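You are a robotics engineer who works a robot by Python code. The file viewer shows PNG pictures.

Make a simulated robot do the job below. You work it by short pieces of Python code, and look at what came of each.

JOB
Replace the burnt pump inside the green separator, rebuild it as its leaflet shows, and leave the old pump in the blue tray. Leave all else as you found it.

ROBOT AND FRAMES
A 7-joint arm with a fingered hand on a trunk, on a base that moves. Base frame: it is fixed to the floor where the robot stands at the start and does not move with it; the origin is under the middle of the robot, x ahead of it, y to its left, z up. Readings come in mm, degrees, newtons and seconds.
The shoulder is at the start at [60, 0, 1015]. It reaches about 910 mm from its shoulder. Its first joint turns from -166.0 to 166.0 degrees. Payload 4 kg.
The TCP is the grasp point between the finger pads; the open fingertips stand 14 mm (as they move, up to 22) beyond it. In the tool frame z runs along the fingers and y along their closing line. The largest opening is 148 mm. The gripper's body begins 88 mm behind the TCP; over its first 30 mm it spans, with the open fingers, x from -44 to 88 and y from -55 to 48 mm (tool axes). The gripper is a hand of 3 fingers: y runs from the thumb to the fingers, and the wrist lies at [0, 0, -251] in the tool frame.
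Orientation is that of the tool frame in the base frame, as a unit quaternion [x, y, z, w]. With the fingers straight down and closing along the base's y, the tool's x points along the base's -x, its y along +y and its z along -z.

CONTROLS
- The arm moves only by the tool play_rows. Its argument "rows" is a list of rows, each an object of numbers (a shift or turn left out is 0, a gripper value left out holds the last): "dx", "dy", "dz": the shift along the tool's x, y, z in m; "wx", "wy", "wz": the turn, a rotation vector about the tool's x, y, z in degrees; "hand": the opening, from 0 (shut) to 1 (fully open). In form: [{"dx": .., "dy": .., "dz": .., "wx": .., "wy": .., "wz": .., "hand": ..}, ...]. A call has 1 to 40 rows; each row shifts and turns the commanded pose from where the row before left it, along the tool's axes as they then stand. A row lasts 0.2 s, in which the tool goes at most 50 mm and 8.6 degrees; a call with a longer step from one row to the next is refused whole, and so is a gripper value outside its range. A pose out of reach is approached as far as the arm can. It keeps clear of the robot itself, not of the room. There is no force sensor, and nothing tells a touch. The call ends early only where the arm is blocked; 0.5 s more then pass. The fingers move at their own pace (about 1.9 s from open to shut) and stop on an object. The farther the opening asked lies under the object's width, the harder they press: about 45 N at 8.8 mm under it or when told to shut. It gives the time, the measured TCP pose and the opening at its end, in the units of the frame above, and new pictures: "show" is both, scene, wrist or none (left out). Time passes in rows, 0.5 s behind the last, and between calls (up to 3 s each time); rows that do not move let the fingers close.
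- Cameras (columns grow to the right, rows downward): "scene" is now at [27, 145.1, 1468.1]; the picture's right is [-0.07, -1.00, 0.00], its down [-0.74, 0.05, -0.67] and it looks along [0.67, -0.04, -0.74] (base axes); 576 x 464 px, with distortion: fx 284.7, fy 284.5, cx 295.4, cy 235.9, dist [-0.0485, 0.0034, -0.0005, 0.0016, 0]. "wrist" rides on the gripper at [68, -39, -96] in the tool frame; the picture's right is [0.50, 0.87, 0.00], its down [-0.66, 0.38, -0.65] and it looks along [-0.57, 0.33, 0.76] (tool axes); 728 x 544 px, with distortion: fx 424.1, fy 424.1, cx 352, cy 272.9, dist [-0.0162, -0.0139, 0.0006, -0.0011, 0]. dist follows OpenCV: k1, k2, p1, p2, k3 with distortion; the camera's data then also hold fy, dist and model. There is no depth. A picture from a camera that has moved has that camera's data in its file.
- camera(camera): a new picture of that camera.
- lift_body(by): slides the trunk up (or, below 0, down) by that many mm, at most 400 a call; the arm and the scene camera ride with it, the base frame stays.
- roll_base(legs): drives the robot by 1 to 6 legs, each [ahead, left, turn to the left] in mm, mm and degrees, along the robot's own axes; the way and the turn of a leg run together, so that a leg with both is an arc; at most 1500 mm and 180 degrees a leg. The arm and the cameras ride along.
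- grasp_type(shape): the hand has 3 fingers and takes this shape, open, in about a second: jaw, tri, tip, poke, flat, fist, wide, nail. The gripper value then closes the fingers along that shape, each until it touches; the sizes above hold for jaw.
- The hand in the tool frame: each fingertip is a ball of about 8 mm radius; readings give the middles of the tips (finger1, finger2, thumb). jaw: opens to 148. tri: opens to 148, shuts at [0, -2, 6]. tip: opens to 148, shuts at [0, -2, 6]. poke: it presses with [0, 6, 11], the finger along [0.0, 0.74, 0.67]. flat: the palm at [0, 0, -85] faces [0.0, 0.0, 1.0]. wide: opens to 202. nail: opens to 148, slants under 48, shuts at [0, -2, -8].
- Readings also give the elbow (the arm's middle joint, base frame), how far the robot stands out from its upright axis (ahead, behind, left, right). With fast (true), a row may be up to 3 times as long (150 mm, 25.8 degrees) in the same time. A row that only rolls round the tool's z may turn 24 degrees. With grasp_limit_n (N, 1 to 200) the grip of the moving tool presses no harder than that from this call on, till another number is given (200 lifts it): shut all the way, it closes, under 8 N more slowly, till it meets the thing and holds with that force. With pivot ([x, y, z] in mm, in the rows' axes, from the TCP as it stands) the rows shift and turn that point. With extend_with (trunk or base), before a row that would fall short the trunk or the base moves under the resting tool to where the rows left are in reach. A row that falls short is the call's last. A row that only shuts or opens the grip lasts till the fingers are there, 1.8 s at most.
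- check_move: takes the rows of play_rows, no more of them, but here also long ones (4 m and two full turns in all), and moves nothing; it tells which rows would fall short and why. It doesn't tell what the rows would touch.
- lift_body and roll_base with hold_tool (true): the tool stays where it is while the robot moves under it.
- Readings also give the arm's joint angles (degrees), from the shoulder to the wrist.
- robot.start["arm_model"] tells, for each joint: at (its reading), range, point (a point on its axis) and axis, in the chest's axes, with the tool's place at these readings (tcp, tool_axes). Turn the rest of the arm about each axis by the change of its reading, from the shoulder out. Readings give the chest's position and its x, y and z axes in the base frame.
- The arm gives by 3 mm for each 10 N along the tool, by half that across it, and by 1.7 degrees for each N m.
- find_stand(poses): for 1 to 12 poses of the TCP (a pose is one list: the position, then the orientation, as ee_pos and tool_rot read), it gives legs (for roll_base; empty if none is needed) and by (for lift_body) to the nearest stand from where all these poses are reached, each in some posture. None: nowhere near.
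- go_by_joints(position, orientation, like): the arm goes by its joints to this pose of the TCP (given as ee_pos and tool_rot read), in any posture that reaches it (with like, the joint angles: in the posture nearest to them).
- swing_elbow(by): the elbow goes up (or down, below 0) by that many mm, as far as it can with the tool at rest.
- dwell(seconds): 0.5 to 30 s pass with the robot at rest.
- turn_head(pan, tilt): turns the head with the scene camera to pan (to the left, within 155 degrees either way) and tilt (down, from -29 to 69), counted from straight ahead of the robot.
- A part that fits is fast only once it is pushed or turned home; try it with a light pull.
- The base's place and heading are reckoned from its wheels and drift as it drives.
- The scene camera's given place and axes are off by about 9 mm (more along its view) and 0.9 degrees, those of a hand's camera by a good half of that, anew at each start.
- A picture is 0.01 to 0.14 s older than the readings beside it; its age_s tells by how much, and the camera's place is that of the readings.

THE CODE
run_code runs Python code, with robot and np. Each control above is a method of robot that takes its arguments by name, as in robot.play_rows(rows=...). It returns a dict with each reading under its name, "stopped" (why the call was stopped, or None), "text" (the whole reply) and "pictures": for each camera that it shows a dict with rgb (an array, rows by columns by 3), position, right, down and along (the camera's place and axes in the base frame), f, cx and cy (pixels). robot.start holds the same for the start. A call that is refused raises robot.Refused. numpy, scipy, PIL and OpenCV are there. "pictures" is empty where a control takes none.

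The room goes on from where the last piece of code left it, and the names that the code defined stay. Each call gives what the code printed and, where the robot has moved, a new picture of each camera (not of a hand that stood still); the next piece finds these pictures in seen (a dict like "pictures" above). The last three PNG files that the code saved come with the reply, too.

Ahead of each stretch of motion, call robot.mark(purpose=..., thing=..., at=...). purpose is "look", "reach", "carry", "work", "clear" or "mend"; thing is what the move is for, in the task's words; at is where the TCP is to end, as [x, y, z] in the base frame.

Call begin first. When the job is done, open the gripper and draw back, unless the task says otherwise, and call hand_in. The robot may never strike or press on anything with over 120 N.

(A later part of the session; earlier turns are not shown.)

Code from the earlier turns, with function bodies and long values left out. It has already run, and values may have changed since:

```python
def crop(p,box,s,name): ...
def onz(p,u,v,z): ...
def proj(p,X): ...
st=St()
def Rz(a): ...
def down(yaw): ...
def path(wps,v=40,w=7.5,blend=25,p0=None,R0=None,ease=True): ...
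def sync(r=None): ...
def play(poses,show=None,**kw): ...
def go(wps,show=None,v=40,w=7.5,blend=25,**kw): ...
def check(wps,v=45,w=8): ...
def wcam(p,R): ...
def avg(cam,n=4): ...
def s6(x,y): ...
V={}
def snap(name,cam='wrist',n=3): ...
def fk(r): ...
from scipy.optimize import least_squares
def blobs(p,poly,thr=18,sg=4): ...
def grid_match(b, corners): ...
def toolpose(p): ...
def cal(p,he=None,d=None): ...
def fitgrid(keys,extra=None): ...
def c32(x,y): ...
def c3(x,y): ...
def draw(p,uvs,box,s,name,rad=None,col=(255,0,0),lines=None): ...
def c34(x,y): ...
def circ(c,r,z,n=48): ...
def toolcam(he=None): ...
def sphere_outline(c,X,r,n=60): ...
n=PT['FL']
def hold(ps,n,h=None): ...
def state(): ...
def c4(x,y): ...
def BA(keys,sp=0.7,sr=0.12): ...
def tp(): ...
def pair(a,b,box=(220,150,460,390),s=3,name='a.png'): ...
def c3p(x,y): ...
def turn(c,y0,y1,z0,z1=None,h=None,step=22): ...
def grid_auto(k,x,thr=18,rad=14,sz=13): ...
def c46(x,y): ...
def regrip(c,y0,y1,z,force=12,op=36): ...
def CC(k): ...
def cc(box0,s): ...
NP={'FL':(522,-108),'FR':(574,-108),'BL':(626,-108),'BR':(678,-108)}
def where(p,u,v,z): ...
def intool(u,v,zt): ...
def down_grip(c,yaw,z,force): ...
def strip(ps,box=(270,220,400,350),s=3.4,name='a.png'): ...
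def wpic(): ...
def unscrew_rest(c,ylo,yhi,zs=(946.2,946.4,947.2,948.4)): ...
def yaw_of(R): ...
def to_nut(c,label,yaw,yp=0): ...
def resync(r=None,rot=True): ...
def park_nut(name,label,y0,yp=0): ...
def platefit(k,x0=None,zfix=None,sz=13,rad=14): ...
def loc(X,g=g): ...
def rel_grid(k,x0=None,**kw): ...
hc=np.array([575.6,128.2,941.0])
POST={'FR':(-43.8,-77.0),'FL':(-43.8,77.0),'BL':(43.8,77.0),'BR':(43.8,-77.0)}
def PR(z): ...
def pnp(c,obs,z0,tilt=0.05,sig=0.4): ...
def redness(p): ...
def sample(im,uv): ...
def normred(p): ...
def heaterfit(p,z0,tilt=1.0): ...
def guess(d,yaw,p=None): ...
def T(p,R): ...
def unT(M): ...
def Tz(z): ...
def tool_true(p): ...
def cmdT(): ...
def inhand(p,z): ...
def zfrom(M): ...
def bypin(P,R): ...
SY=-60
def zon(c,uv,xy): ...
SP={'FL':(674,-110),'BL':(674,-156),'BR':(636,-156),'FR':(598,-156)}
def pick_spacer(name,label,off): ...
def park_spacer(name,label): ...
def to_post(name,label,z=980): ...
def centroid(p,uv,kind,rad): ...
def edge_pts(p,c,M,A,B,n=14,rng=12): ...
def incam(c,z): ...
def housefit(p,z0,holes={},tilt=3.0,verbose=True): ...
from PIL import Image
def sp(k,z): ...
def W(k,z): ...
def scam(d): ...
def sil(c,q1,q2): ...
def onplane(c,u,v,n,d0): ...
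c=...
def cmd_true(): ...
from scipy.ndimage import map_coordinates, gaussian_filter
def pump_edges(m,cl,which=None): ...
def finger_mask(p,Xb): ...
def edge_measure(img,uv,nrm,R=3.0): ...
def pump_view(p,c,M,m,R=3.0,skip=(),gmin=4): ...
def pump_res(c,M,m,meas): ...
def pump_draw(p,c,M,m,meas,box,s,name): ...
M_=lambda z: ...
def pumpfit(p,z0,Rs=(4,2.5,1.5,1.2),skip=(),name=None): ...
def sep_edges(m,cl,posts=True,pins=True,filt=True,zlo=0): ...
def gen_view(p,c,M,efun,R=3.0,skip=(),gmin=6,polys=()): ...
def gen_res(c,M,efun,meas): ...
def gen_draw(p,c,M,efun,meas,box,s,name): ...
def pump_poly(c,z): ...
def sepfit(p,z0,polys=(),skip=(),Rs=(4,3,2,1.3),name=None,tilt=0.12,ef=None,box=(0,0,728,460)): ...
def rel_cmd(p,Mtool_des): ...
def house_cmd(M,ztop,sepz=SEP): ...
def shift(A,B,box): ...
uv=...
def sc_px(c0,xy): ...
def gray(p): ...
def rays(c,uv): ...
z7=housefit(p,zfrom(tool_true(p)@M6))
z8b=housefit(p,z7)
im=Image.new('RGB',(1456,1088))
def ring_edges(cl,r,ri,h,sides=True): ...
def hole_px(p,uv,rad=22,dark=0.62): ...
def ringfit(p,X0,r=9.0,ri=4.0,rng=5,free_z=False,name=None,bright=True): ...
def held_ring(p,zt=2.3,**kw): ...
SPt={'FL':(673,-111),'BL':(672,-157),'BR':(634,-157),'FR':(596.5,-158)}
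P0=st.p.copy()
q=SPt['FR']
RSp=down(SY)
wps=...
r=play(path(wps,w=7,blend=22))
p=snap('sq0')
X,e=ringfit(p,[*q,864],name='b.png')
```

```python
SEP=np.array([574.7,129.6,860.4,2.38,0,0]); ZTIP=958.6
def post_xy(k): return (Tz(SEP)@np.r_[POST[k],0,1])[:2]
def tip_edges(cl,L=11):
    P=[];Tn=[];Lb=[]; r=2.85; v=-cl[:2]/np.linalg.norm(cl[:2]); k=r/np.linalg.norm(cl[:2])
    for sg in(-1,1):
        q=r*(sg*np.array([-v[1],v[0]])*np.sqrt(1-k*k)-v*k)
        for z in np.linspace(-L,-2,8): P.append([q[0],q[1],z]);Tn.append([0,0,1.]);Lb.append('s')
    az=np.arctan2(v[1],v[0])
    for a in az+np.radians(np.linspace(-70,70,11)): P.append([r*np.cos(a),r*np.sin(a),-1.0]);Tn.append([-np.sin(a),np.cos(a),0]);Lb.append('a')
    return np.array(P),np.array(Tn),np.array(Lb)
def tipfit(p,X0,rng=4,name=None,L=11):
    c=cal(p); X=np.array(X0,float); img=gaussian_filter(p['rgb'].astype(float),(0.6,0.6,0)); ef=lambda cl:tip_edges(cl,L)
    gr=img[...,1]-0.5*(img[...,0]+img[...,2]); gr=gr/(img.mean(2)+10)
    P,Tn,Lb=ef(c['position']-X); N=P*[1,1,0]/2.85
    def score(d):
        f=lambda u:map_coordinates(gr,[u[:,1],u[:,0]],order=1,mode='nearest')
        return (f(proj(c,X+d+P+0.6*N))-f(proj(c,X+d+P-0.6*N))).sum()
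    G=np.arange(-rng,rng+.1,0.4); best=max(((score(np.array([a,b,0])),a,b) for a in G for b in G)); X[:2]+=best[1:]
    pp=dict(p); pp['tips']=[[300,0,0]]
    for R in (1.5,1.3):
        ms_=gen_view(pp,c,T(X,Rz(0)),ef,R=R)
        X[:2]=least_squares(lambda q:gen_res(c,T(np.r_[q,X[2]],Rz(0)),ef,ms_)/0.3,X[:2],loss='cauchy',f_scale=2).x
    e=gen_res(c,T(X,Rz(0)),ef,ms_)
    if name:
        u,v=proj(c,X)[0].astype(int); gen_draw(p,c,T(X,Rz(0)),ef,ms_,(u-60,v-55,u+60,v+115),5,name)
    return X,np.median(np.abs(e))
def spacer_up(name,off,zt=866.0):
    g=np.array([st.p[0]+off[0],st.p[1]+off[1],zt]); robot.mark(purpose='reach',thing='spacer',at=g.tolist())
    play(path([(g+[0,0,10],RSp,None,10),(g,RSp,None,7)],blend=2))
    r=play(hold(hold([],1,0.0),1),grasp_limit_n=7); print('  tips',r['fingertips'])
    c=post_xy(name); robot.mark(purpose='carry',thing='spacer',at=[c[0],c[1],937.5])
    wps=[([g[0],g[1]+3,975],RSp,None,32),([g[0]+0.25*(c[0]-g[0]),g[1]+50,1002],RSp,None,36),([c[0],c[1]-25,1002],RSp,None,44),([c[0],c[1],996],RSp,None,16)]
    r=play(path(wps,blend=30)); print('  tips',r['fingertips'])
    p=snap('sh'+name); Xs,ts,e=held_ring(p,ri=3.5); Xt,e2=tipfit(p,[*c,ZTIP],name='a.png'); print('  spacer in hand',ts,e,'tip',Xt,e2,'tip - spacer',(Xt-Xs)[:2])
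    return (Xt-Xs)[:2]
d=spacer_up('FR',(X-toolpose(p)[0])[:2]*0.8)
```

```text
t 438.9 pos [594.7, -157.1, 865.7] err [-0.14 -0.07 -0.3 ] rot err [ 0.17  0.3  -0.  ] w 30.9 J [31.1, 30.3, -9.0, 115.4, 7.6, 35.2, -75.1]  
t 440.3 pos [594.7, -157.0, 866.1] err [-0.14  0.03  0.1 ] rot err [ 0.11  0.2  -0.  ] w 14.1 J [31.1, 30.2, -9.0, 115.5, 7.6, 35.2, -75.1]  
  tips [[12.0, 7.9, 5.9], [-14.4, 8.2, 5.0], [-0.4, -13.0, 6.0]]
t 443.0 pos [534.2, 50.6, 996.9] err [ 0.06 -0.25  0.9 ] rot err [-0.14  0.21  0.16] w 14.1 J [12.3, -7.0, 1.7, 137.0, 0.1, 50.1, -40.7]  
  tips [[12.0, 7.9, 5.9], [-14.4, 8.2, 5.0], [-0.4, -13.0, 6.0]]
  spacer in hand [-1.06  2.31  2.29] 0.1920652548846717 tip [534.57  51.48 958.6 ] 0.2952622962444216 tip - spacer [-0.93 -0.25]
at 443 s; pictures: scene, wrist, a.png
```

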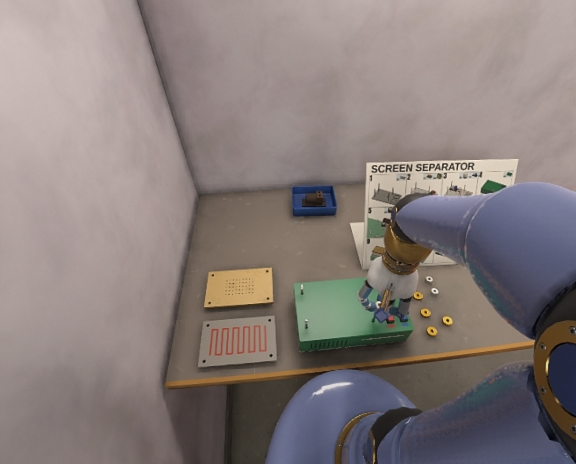

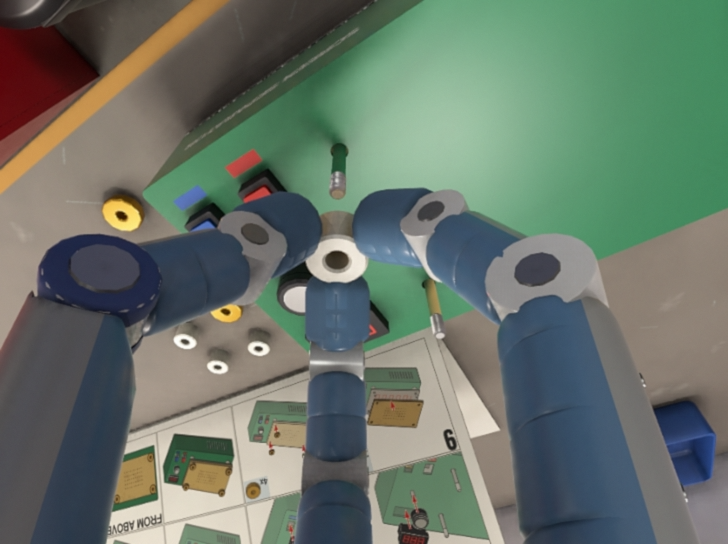

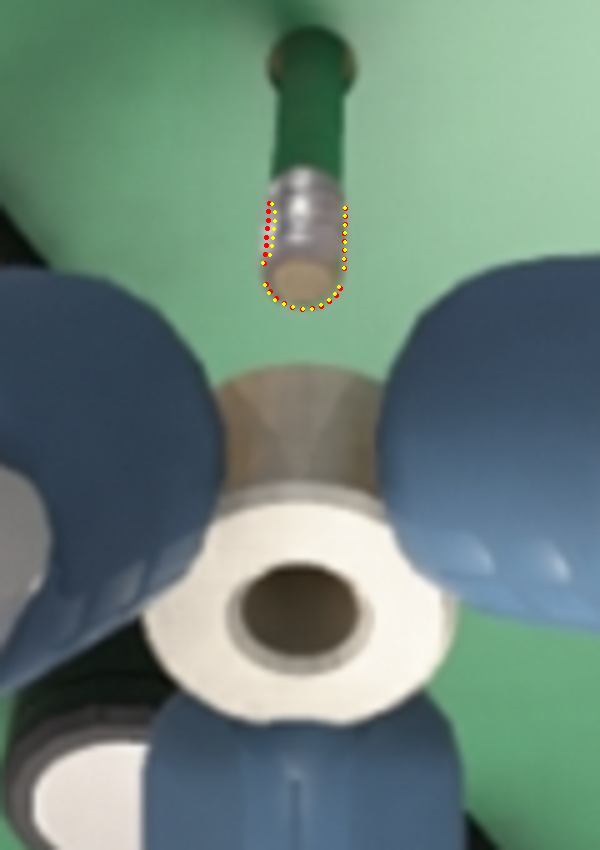

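```python
def spacer_down(name,d):
    c=st.p[:2]+d; robot.mark(purpose='work',thing='spacer',at=[c[0],c[1],937.3])
    r=play([(np.array([c[0],c[1],z]),RSp,None) for z in (990,982,976.5,972.5,968,961,952,944,939.5,937.0)]); print('  tips',r['fingertips'])
    p=snap('sd'+name); crop(p,(230,150,430,370),4,'a.png'); print(toolpose(p)[0],held_ring(p,ri=3.5)[1])
spacer_down('FR',d)
```

```text
t 445.3 pos [533.3, 49.6, 937.5] err [ 0.09 -0.99  0.5 ] rot err [0.11 0.2  0.16] w 14.2 J [12.2, 1.0, 1.4, 142.1, -0.1, 37.0, -40.7]  
  tips [[11.9, 7.6, 6.1], [-14.6, 7.2, 4.6], [-0.4, -13.0, 6.0]]
[531.87  51.26 937.45] [-1.01  2.02  2.29]
at 445 s; pictures: scene, wrist, a.png
```

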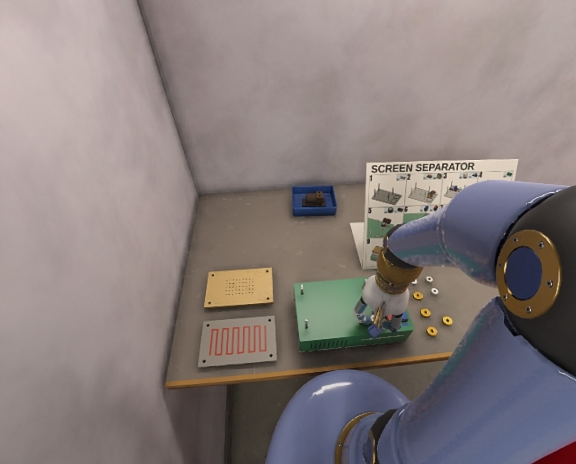

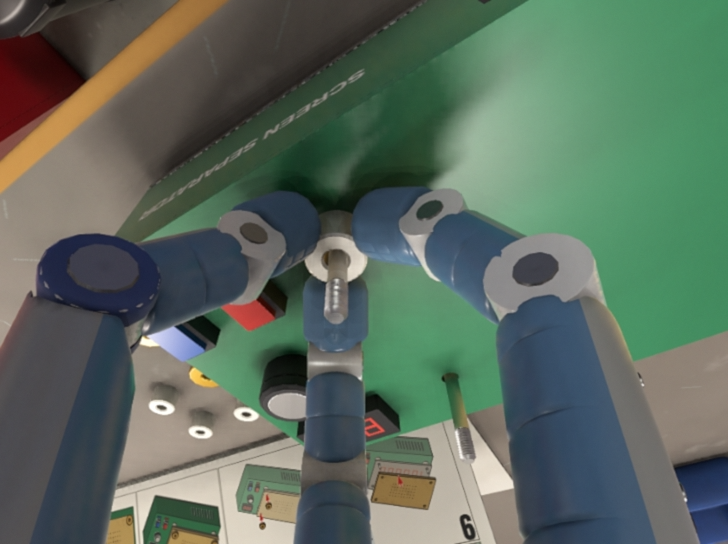

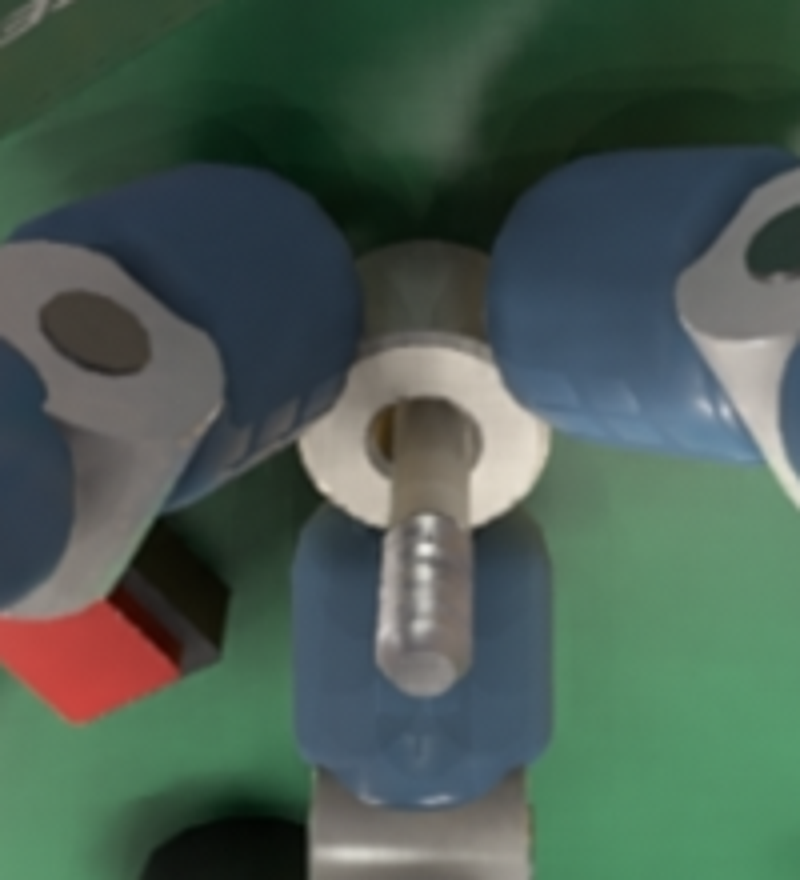

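```python
def next_spacer(name):
    P0=st.p.copy(); robot.mark(purpose='clear',thing='spacer',at=[P0[0],P0[1],985])
    play(hold([],1,29/202))
    q=SPt[name]; robot.mark(purpose='reach',thing='spacer',at=[q[0],q[1],866])
    wps=[([P0[0],P0[1],986],RSp,None,22),([q[0],q[1]+40,986],RSp,None,45),([q[0],q[1],945],RSp,None,36),([q[0],q[1],890],RSp,None,22)]
    r=play(path(wps,blend=22)); p=snap('sq'+name); X,e=ringfit(p,[*q,864],ri=3.5,name='b.png'); o=X-toolpose(p)[0]; print('  spacer',X,e,o)
    assert e<0.6 and np.linalg.norm(o[:2])<6
    return (o[:2]*0.5+(X[:2]-st.p[:2])*0.5)
SPt={'FL':(672,-110.5),'BL':(670.5,-156.5),'BR':(632.5,-156.5)}
off=next_spacer('BR'); d=spacer_up('BR',off)
```

```text
t 446.5 pos [533.3, 49.6, 937.5] err [ 0.09 -0.99  0.5 ] rot err [0.11 0.2  0.16] w 29.3 J [12.2, 1.0, 1.4, 142.1, -0.1, 37.0, -40.7]  
t 449.3 pos [630.3, -157.1, 891.2] err [-2.2 -0.6  1.2] rot err [0.07 0.35 0.16] w 29.3 J [29.5, 30.7, -7.6, 108.4, 5.7, 41.5, -70.4]  
  spacer [ 632.79 -156.42  864.  ] 0.16919817194014383 [  2.22   0.   -26.49]
t 450.4 pos [634.1, -157.9, 867.1] err [ 0.34 -1.44  1.1 ] rot err [0.02 0.26 0.16] w 29.3 J [29.8, 33.7, -7.0, 108.4, 6.2, 38.4, -70.5]  
t 451.8 pos [634.0, -157.9, 867.2] err [ 0.24 -1.44  1.2 ] rot err [0.06 0.1  0.16] w 16.2 J [29.8, 33.7, -7.0, 108.5, 6.1, 38.3, -70.5]  
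  tips [[12.2, 6.8, 5.1], [-10.0, 7.1, 4.9], [0.2, -15.5, 4.6]]
t 454.4 pos [619.7, 53.1, 995.7] err [-1.96 -1.39 -0.3 ] rot err [-0.14  0.21  0.1 ] w 15.7 J [8.3, 6.7, 0.8, 121.8, -0.2, 51.7, -37.4]  
  tips [[12.2, 6.8, 5.1], [-11.0, 6.0, 5.0], [-0.1, -16.5, 6.0]]
  spacer in hand [ 0.31 -0.64  2.3 ] 0.2467091661592104 tip [623.02  54.08 958.6 ] 0.10316093452465325 tip - spacer [3.48 0.74]
at 454 s; pictures: scene, wrist, b.png, a.png
```

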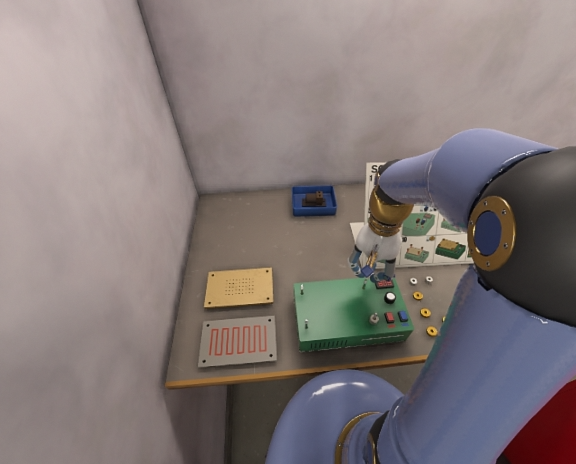

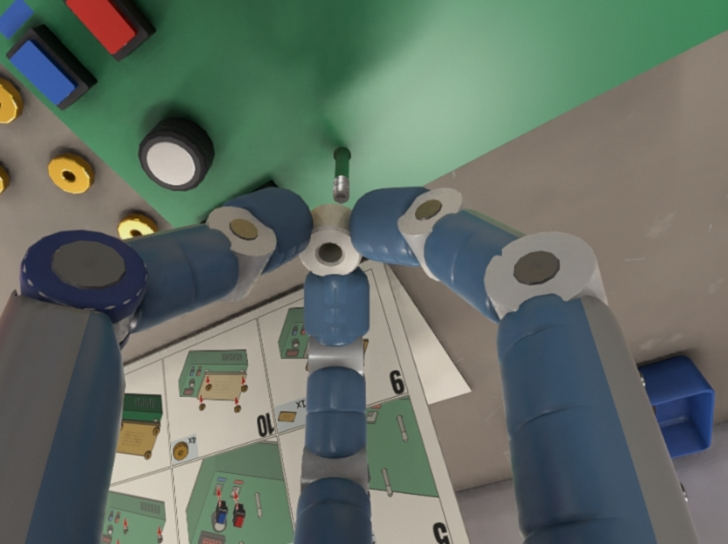

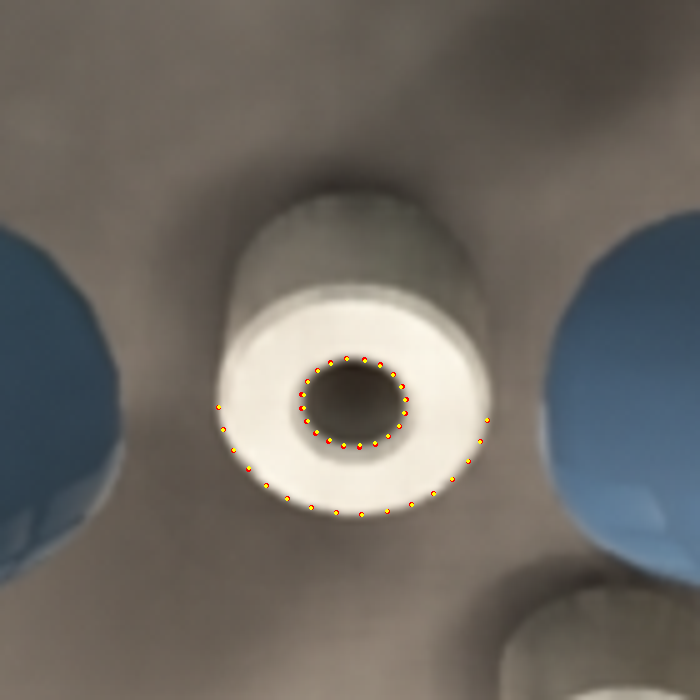

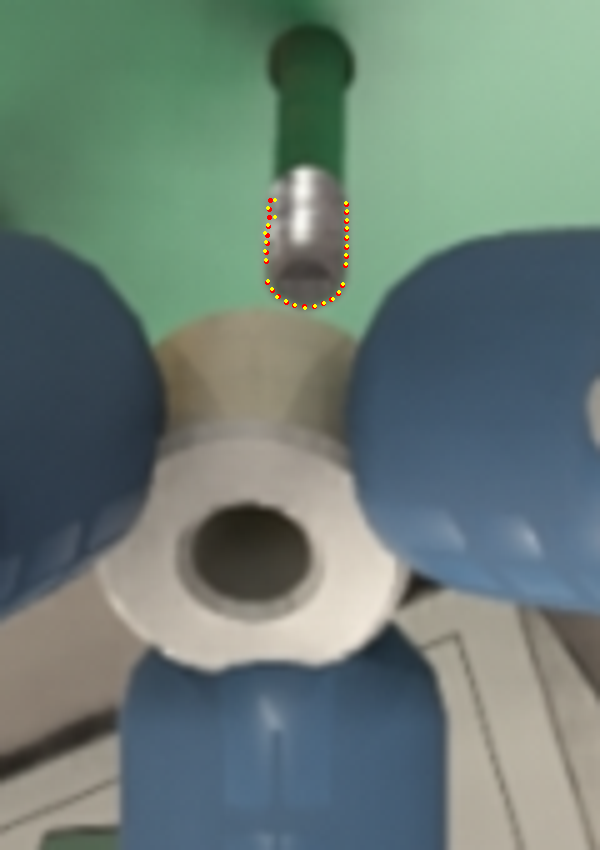

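```python
def hover2(name,c):
    robot.mark(purpose='work',thing='spacer',at=[c[0],c[1],937.3])
    r=play([(np.array([c[0],c[1],z]),RSp,None) for z in (990,983,978)])
    p=snap('se'+name); cp=cal(p); Xs,ts,e=held_ring(p,ri=3.5); cxy=post_xy(name)
    # the housing's hole at the post's foot
    p0=V['sh'+name]; out=[]
    for q in (p0,p):
        ef=lambda cl:tuple(a[:] for a in foot_edges(cl)); c_=cal(q); X=np.r_[cxy,921.9]; pp=dict(q); pp['tips']=[[300,0,0]]
        for R in (5,3,1.5):
            ms_=gen_view(pp,c_,T(X,Rz(0)),ef,R=R); X[:2]=least_squares(lambda w:gen_res(c_,T(np.r_[w,X[2]],Rz(0)),ef,ms_)/0.3,X[:2],loss='cauchy',f_scale=3).x
        out.append(X.copy())
    u,v=proj(cp,X)[0].astype(int); gen_draw(p,cp,T(X,Rz(0)),ef,ms_,(u-60,v-30,u+60,v+140),5,'a.png')
    print('  foot',out,'spacer',Xs,'foot - spacer',(out[1]-Xs)[:2],'tcp',toolpose(p)[0]); return (out[1]-Xs)[:2]
def foot_edges(cl,z1=14):
    P=[];Tn=[];Lb=[]; r=2.72; v=-cl[:2]/np.linalg.norm(cl[:2]); k=r/np.linalg.norm(cl[:2])
    for sg in(-1,1):
        q=r*(sg*np.array([-v[1],v[0]])*np.sqrt(1-k*k)-v*k)
        for z in np.linspace(7,z1,5): P.append([q[0],q[1],z]);Tn.append([0,0,1.]);Lb.append('s')
    az=np.arctan2(v[1],v[0])
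    for a in az+np.radians(np.linspace(85,275,13)): P.append([3.6*np.cos(a),3.6*np.sin(a),0]);Tn.append([-np.sin(a),np.cos(a),0]);Lb.append('a')
    return np.array(P),np.array(Tn),np.array(Lb)
d=hover2('BR',[623.0,54.9])
```

```text
t 455.5 pos [622.1, 54.9, 978.4] err [-0.9  0.   0.4] rot err [-0.04  0.16  0.1 ] w 15.8 J [8.3, 8.8, 0.8, 122.8, -0.2, 48.6, -37.4]  
  foot [array([623.67,  53.58, 921.9 ]), array([621.02,  54.71, 921.9 ])] spacer [619.51  55.02 974.79] foot - spacer [ 1.51 -0.3 ] tcp [620.25  55.1  977.09]
at 455 s; pictures: scene, wrist, a.png
```

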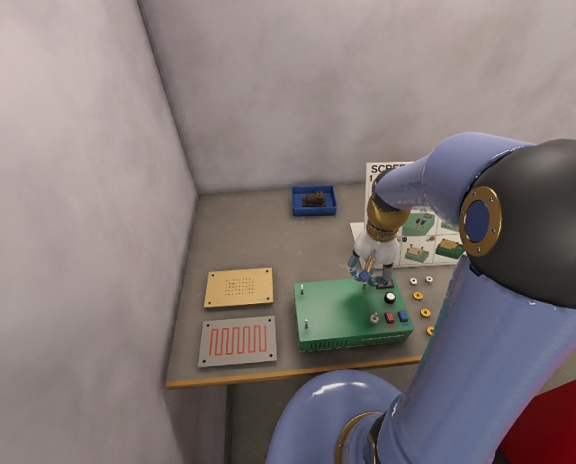

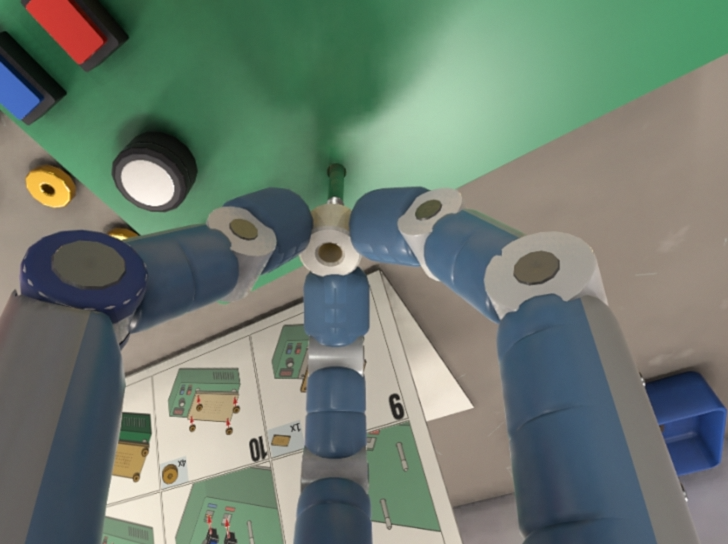

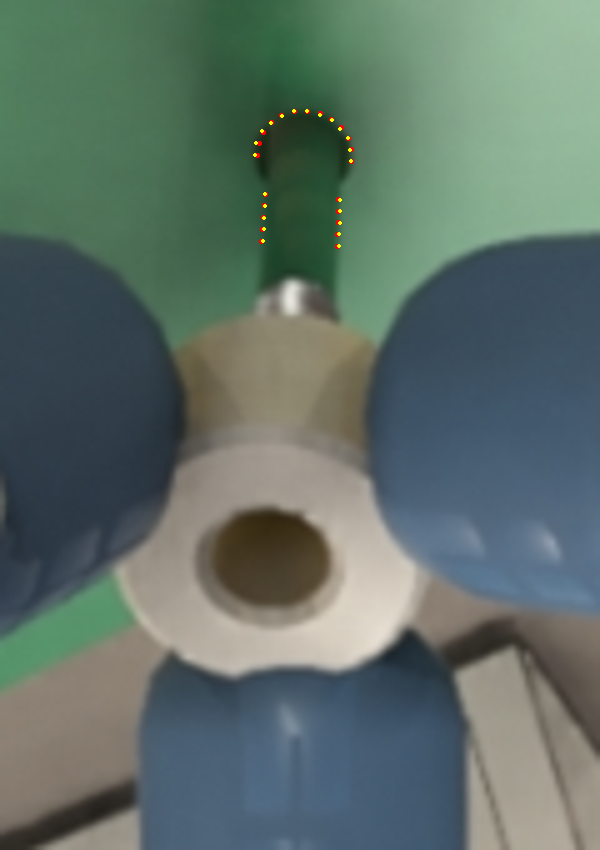

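```python
def spacer_down(name,d,zs=(990,982,976.5,972.5,968,961,952,944,939.5,937.0)):
    c=st.p[:2]+d; robot.mark(purpose='work',thing='spacer',at=[c[0],c[1],937.3])
    r=play([(np.array([c[0],c[1],z]),RSp,None) for z in zs if z<st.p[2]-1]); print('  tips',r['fingertips'])
    p=snap('sd'+name); crop(p,(230,150,430,370),4,'a.png'); print(toolpose(p)[0],held_ring(p,ri=3.5)[1])
spacer_down('BR',np.array([0.6,0.2]),zs=(975.5,972.5,968,961,952,944,940,937.8))
```

```text
t 457.4 pos [622.7, 53.4, 936.8] err [-0.9 -1.7 -1. ] rot err [-0.14  0.21  0.1 ] w 16.7 J [8.3, 13.5, 0.8, 125.3, -0.3, 41.4, -37.3]  
  tips [[11.8, 6.2, 5.1], [-11.0, 6.0, 5.0], [0.0, -16.1, 5.5]]
[623.12  53.69 938.9 ] [ 0.03 -0.52  2.3 ]
at 457 s; pictures: scene, wrist, a.png
```

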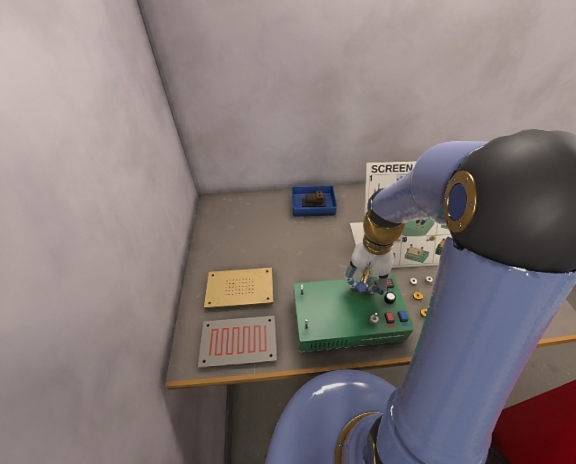

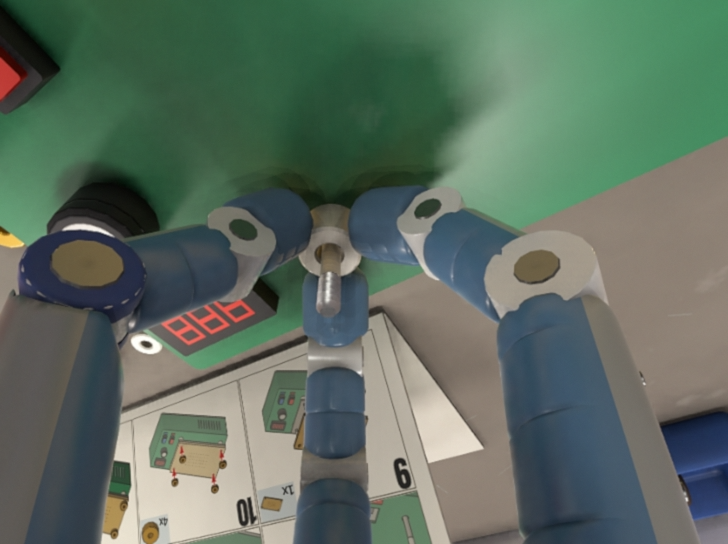

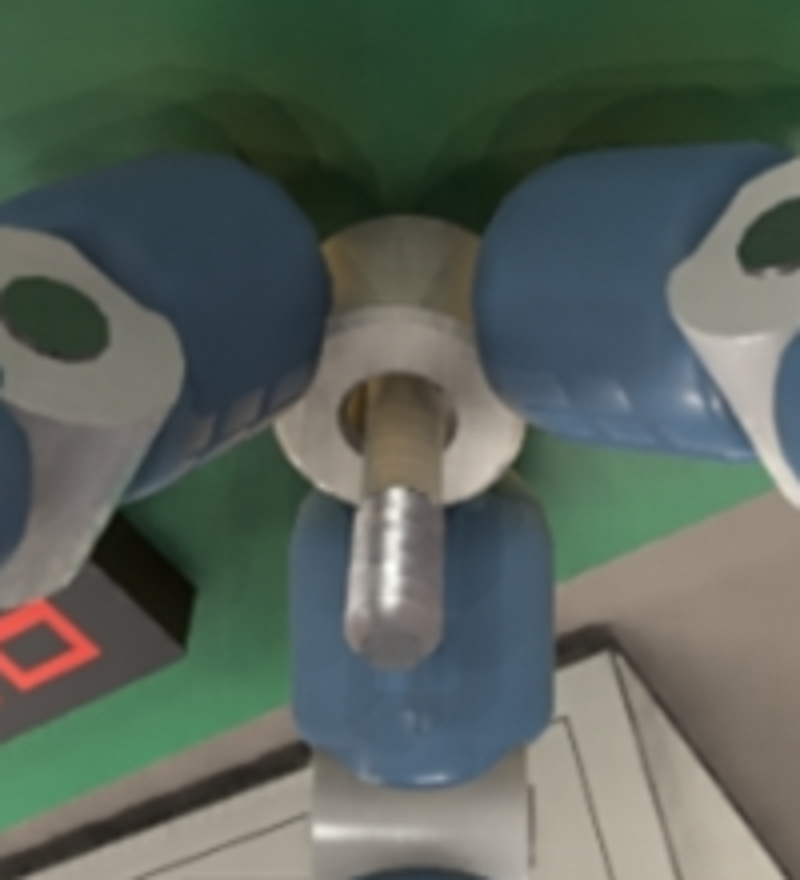

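```python
def spacer_up(name,off,zt=866.0):
    g=np.array([st.p[0]+off[0],st.p[1]+off[1],zt]); robot.mark(purpose='reach',thing='spacer',at=g.tolist())
    play(path([(g+[0,0,10],RSp,None,10),(g,RSp,None,7)],blend=2))
    r=play(hold(hold([],1,0.0),1),grasp_limit_n=7); print('  tips',r['fingertips'])
    c=post_xy(name); robot.mark(purpose='carry',thing='spacer',at=[c[0],c[1],937.5])
    wps=[([g[0],g[1]+3,975],RSp,None,32),([g[0]+0.2*(c[0]-g[0]),g[1]+50,1004],RSp,None,36),([c[0],c[1]-40,1004],RSp,None,44),([c[0],c[1]-6,1002],RSp,None,22),([c[0],c[1],997],RSp,None,5)]
    r=play(path(wps,blend=30)); print('  tips',r['fingertips'])
    p=snap('sh'+name); Xs,ts,e=held_ring(p,ri=3.5); Xt,e2=tipfit(p,[*c,ZTIP],name='a.png'); print('  spacer in hand',ts,e,'tip',Xt,e2,'tip - spacer',(Xt-Xs)[:2],'tcp',toolpose(p)[0],'cmd',st.p)
    return (Xt-Xs)[:2]
off=next_spacer('BL'); d=spacer_up('BL',off)
```

```text
t 458.8 pos [622.7, 53.4, 937.0] err [-0.9 -1.7 -0.8] rot err [-0.04  0.16  0.1 ] w 29.9 J [8.3, 13.5, 0.8, 125.3, -0.3, 41.4, -37.3]  
t 461.7 pos [669.4, -155.5, 889.3] err [-1.1  1.  -0.7] rot err [-0.04  0.16  0.1 ] w 29.5 J [28.8, 34.7, -5.2, 100.8, 4.1, 44.8, -66.0]  
  spacer [ 672.78 -156.38  864.  ] 0.18809413569178074 [  1.86  -0.45 -26.11]
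t 462.8 pos [672.4, -156.1, 866.4] err [-0.17  0.57  0.4 ] rot err [-0.04  0.16  0.1 ] w 29.6 J [28.9, 37.4, -4.9, 101.0, 4.3, 41.9, -66.0]  
t 464.3 pos [672.4, -156.1, 866.5] err [-0.17  0.57  0.5 ] rot err [-0.04  0.16  0.1 ] w 14.8 J [28.9, 37.4, -4.9, 101.0, 4.3, 41.9, -66.0]  
  tips [[14.0, 6.9, 5.0], [-12.6, 7.8, 5.9], [-0.1, -14.0, 5.1]]
t 468.0 pos [613.7, 207.9, 995.8] err [-1.56 -0.45 -1.2 ] rot err [-0.04  0.16  0.1 ] w 13.9 J [-6.2, 8.0, 11.9, 120.2, -2.0, 52.2, -10.7]  
  tips [[13.1, 6.9, 4.3], [-10.9, 6.6, 5.8], [-0.1, -14.0, 5.1]]
  spacer in hand [0.45 0.78 2.3 ] 0.28146679424723514 tip [618.22 208.38 958.6 ] 0.09492466259381512 tip - spacer [3.46 0.12] tcp [614.31 207.49 996.84] cmd [615.26 208.35 997.  ]
at 468 s; pictures: scene, wrist, b.png, a.png
```

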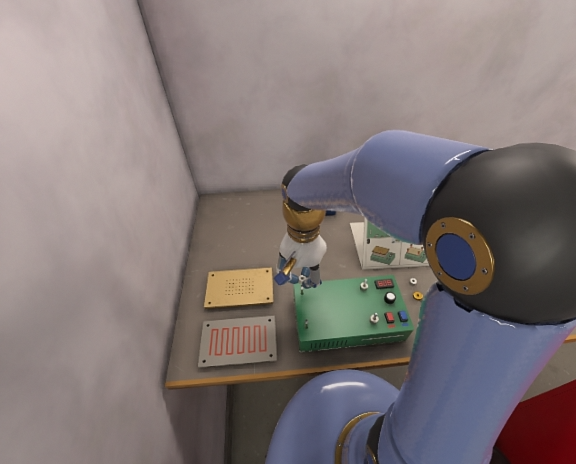

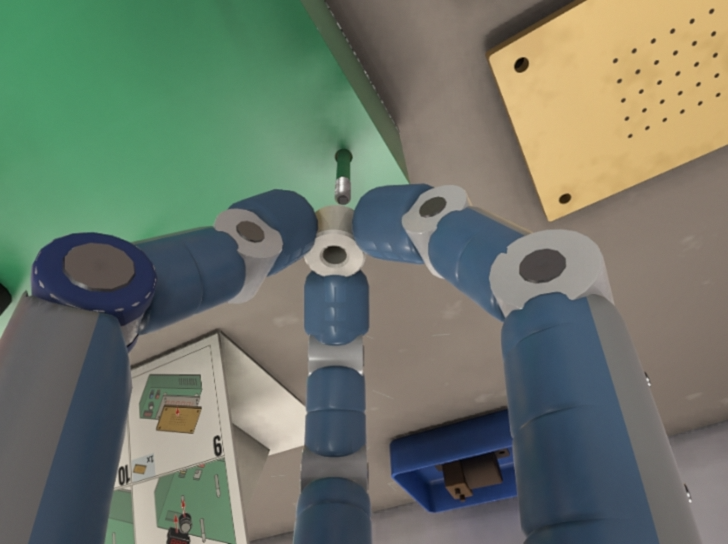

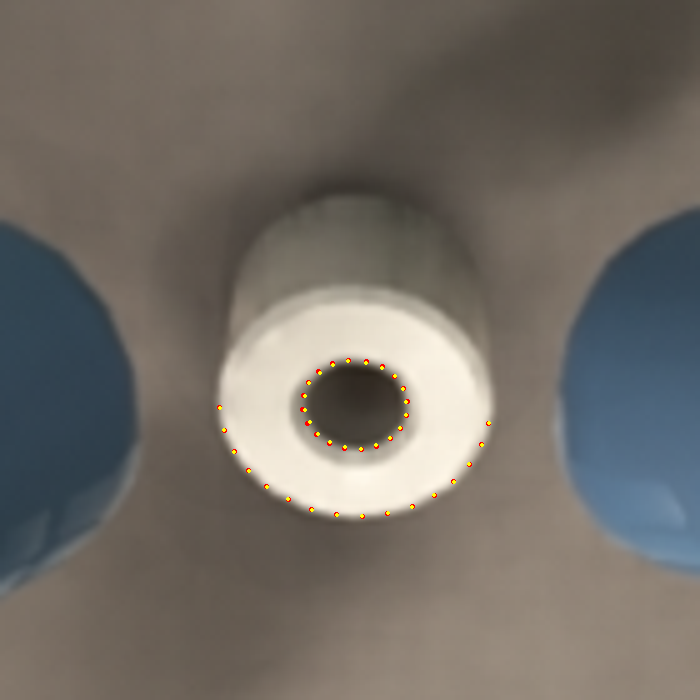

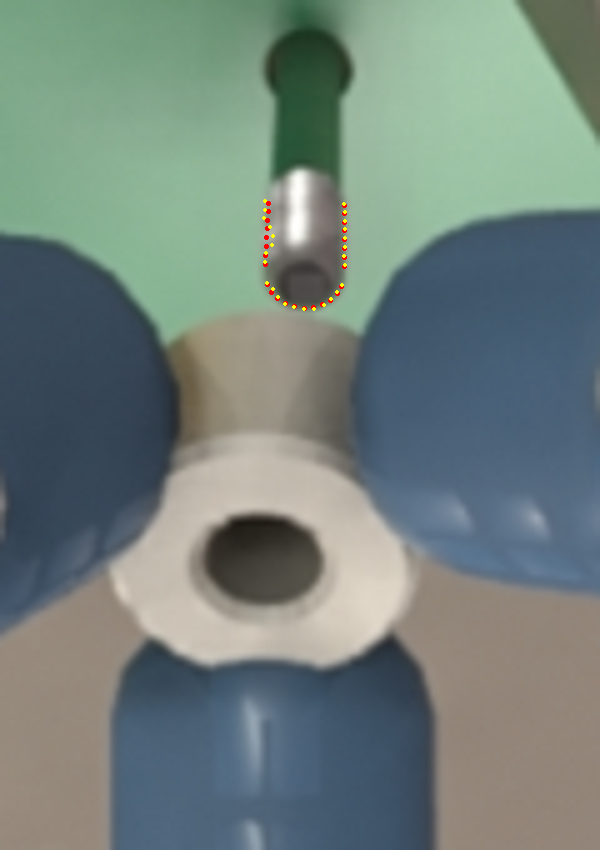

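```python
spacer_down('BL',np.array([2.8,0.1]))
```

```text
t 470.4 pos [616.1, 209.1, 938.0] err [-1.96  0.65  1.  ] rot err [-0.14  0.21  0.1 ] w 13.5 J [-7.1, 14.8, 11.4, 123.8, -4.3, 41.9, -8.7]  
  tips [[13.4, 8.1, 5.6], [-13.7, 6.6, 5.8], [-0.1, -14.0, 5.1]]
[616.93 208.02 938.3 ] [-0.12  0.96  2.3 ]
at 470 s; pictures: scene, wrist, a.png
```

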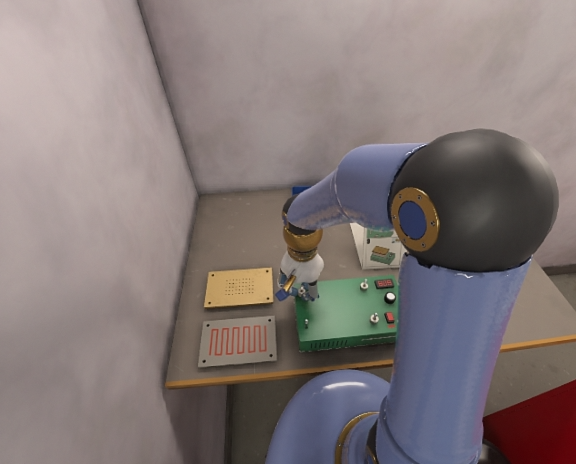

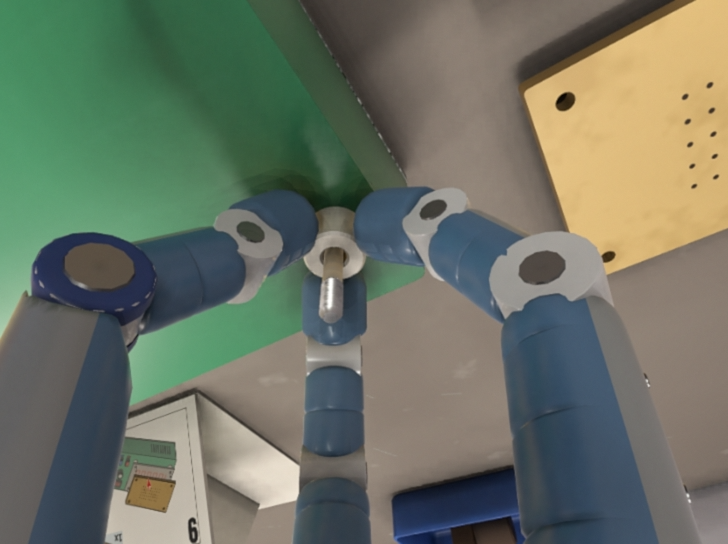

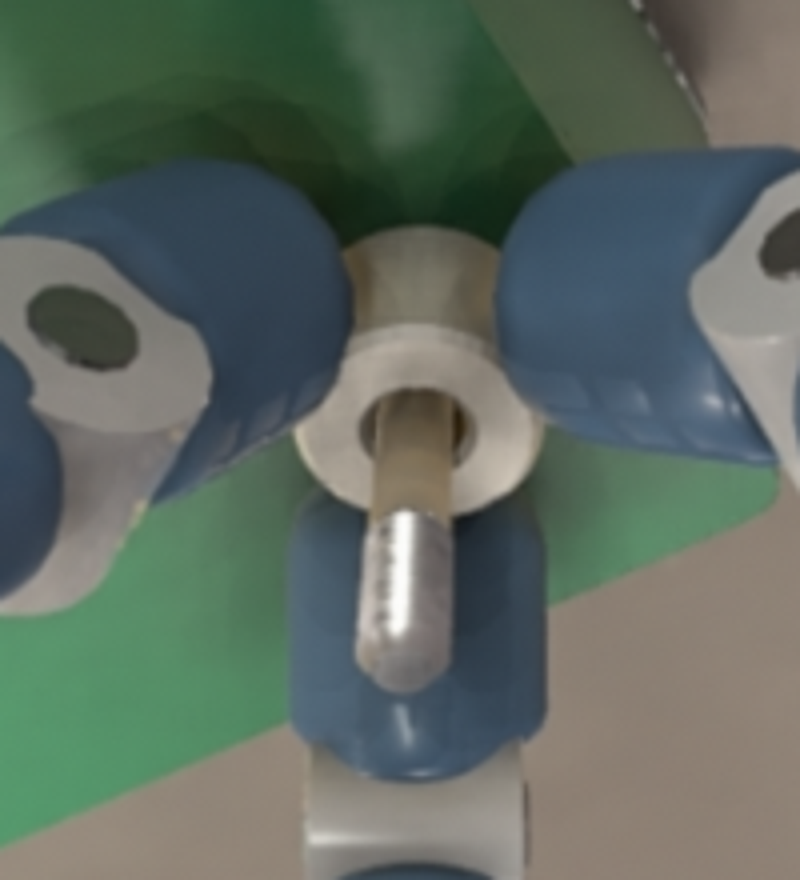

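```python
SEP=np.array([576.0,129.6,860.4,2.1,0,0])
off=next_spacer('FL'); d=spacer_up('FL',off)
```

```text
t 471.6 pos [616.2, 209.2, 937.8] err [-1.86  0.75  0.8 ] rot err [-0.04  0.16  0.1 ] w 27.8 J [-7.1, 14.8, 11.4, 123.9, -4.2, 41.9, -8.7]  
t 474.8 pos [670.1, -109.8, 890.3] err [-1.9  0.7  0.3] rot err [-0.14  0.21  0.1 ] w 28.5 J [26.0, 31.7, -2.4, 106.1, 1.7, 42.4, -59.3]  
  spacer [ 670.19 -110.17  864.  ] 0.15187989894310816 [ -1.03   0.53 -27.33]
t 476.0 pos [670.1, -109.4, 866.8] err [-0.48  0.67  0.8 ] rot err [-0.04  0.16  0.1 ] w 28.5 J [24.8, 34.3, -3.8, 106.9, 3.3, 39.0, -60.5]  
t 477.4 pos [670.2, -109.3, 867.0] err [-0.38  0.77  1.  ] rot err [-0.04  0.16  0.1 ] w 15.8 J [24.8, 34.3, -3.8, 107.0, 3.3, 39.0, -60.5]  
  tips [[12.1, 7.5, 5.6], [-13.6, 7.5, 5.1], [0.4, -14.4, 5.4]]
t 480.7 pos [528.2, 204.5, 996.9] err [-1.21 -0.44 -0.1 ] rot err [-0.14  0.21  0.1 ] w 15.8 J [-2.4, -5.4, 18.8, 135.2, 2.3, 50.1, -10.3]  
  tips [[12.5, 6.4, 4.7], [-13.6, 7.5, 5.1], [0.4, -14.4, 5.4]]
  spacer in hand [-0.61  1.05  2.3 ] 0.18155434635159678 tip [530.03 207.22 958.6 ] 0.15626518409753232 tip - spacer [0.28 1.07] tcp [528.54 206.15 995.97] cmd [529.41 204.94 997.  ]
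at 481 s; pictures: scene, wrist, b.png, a.png
```

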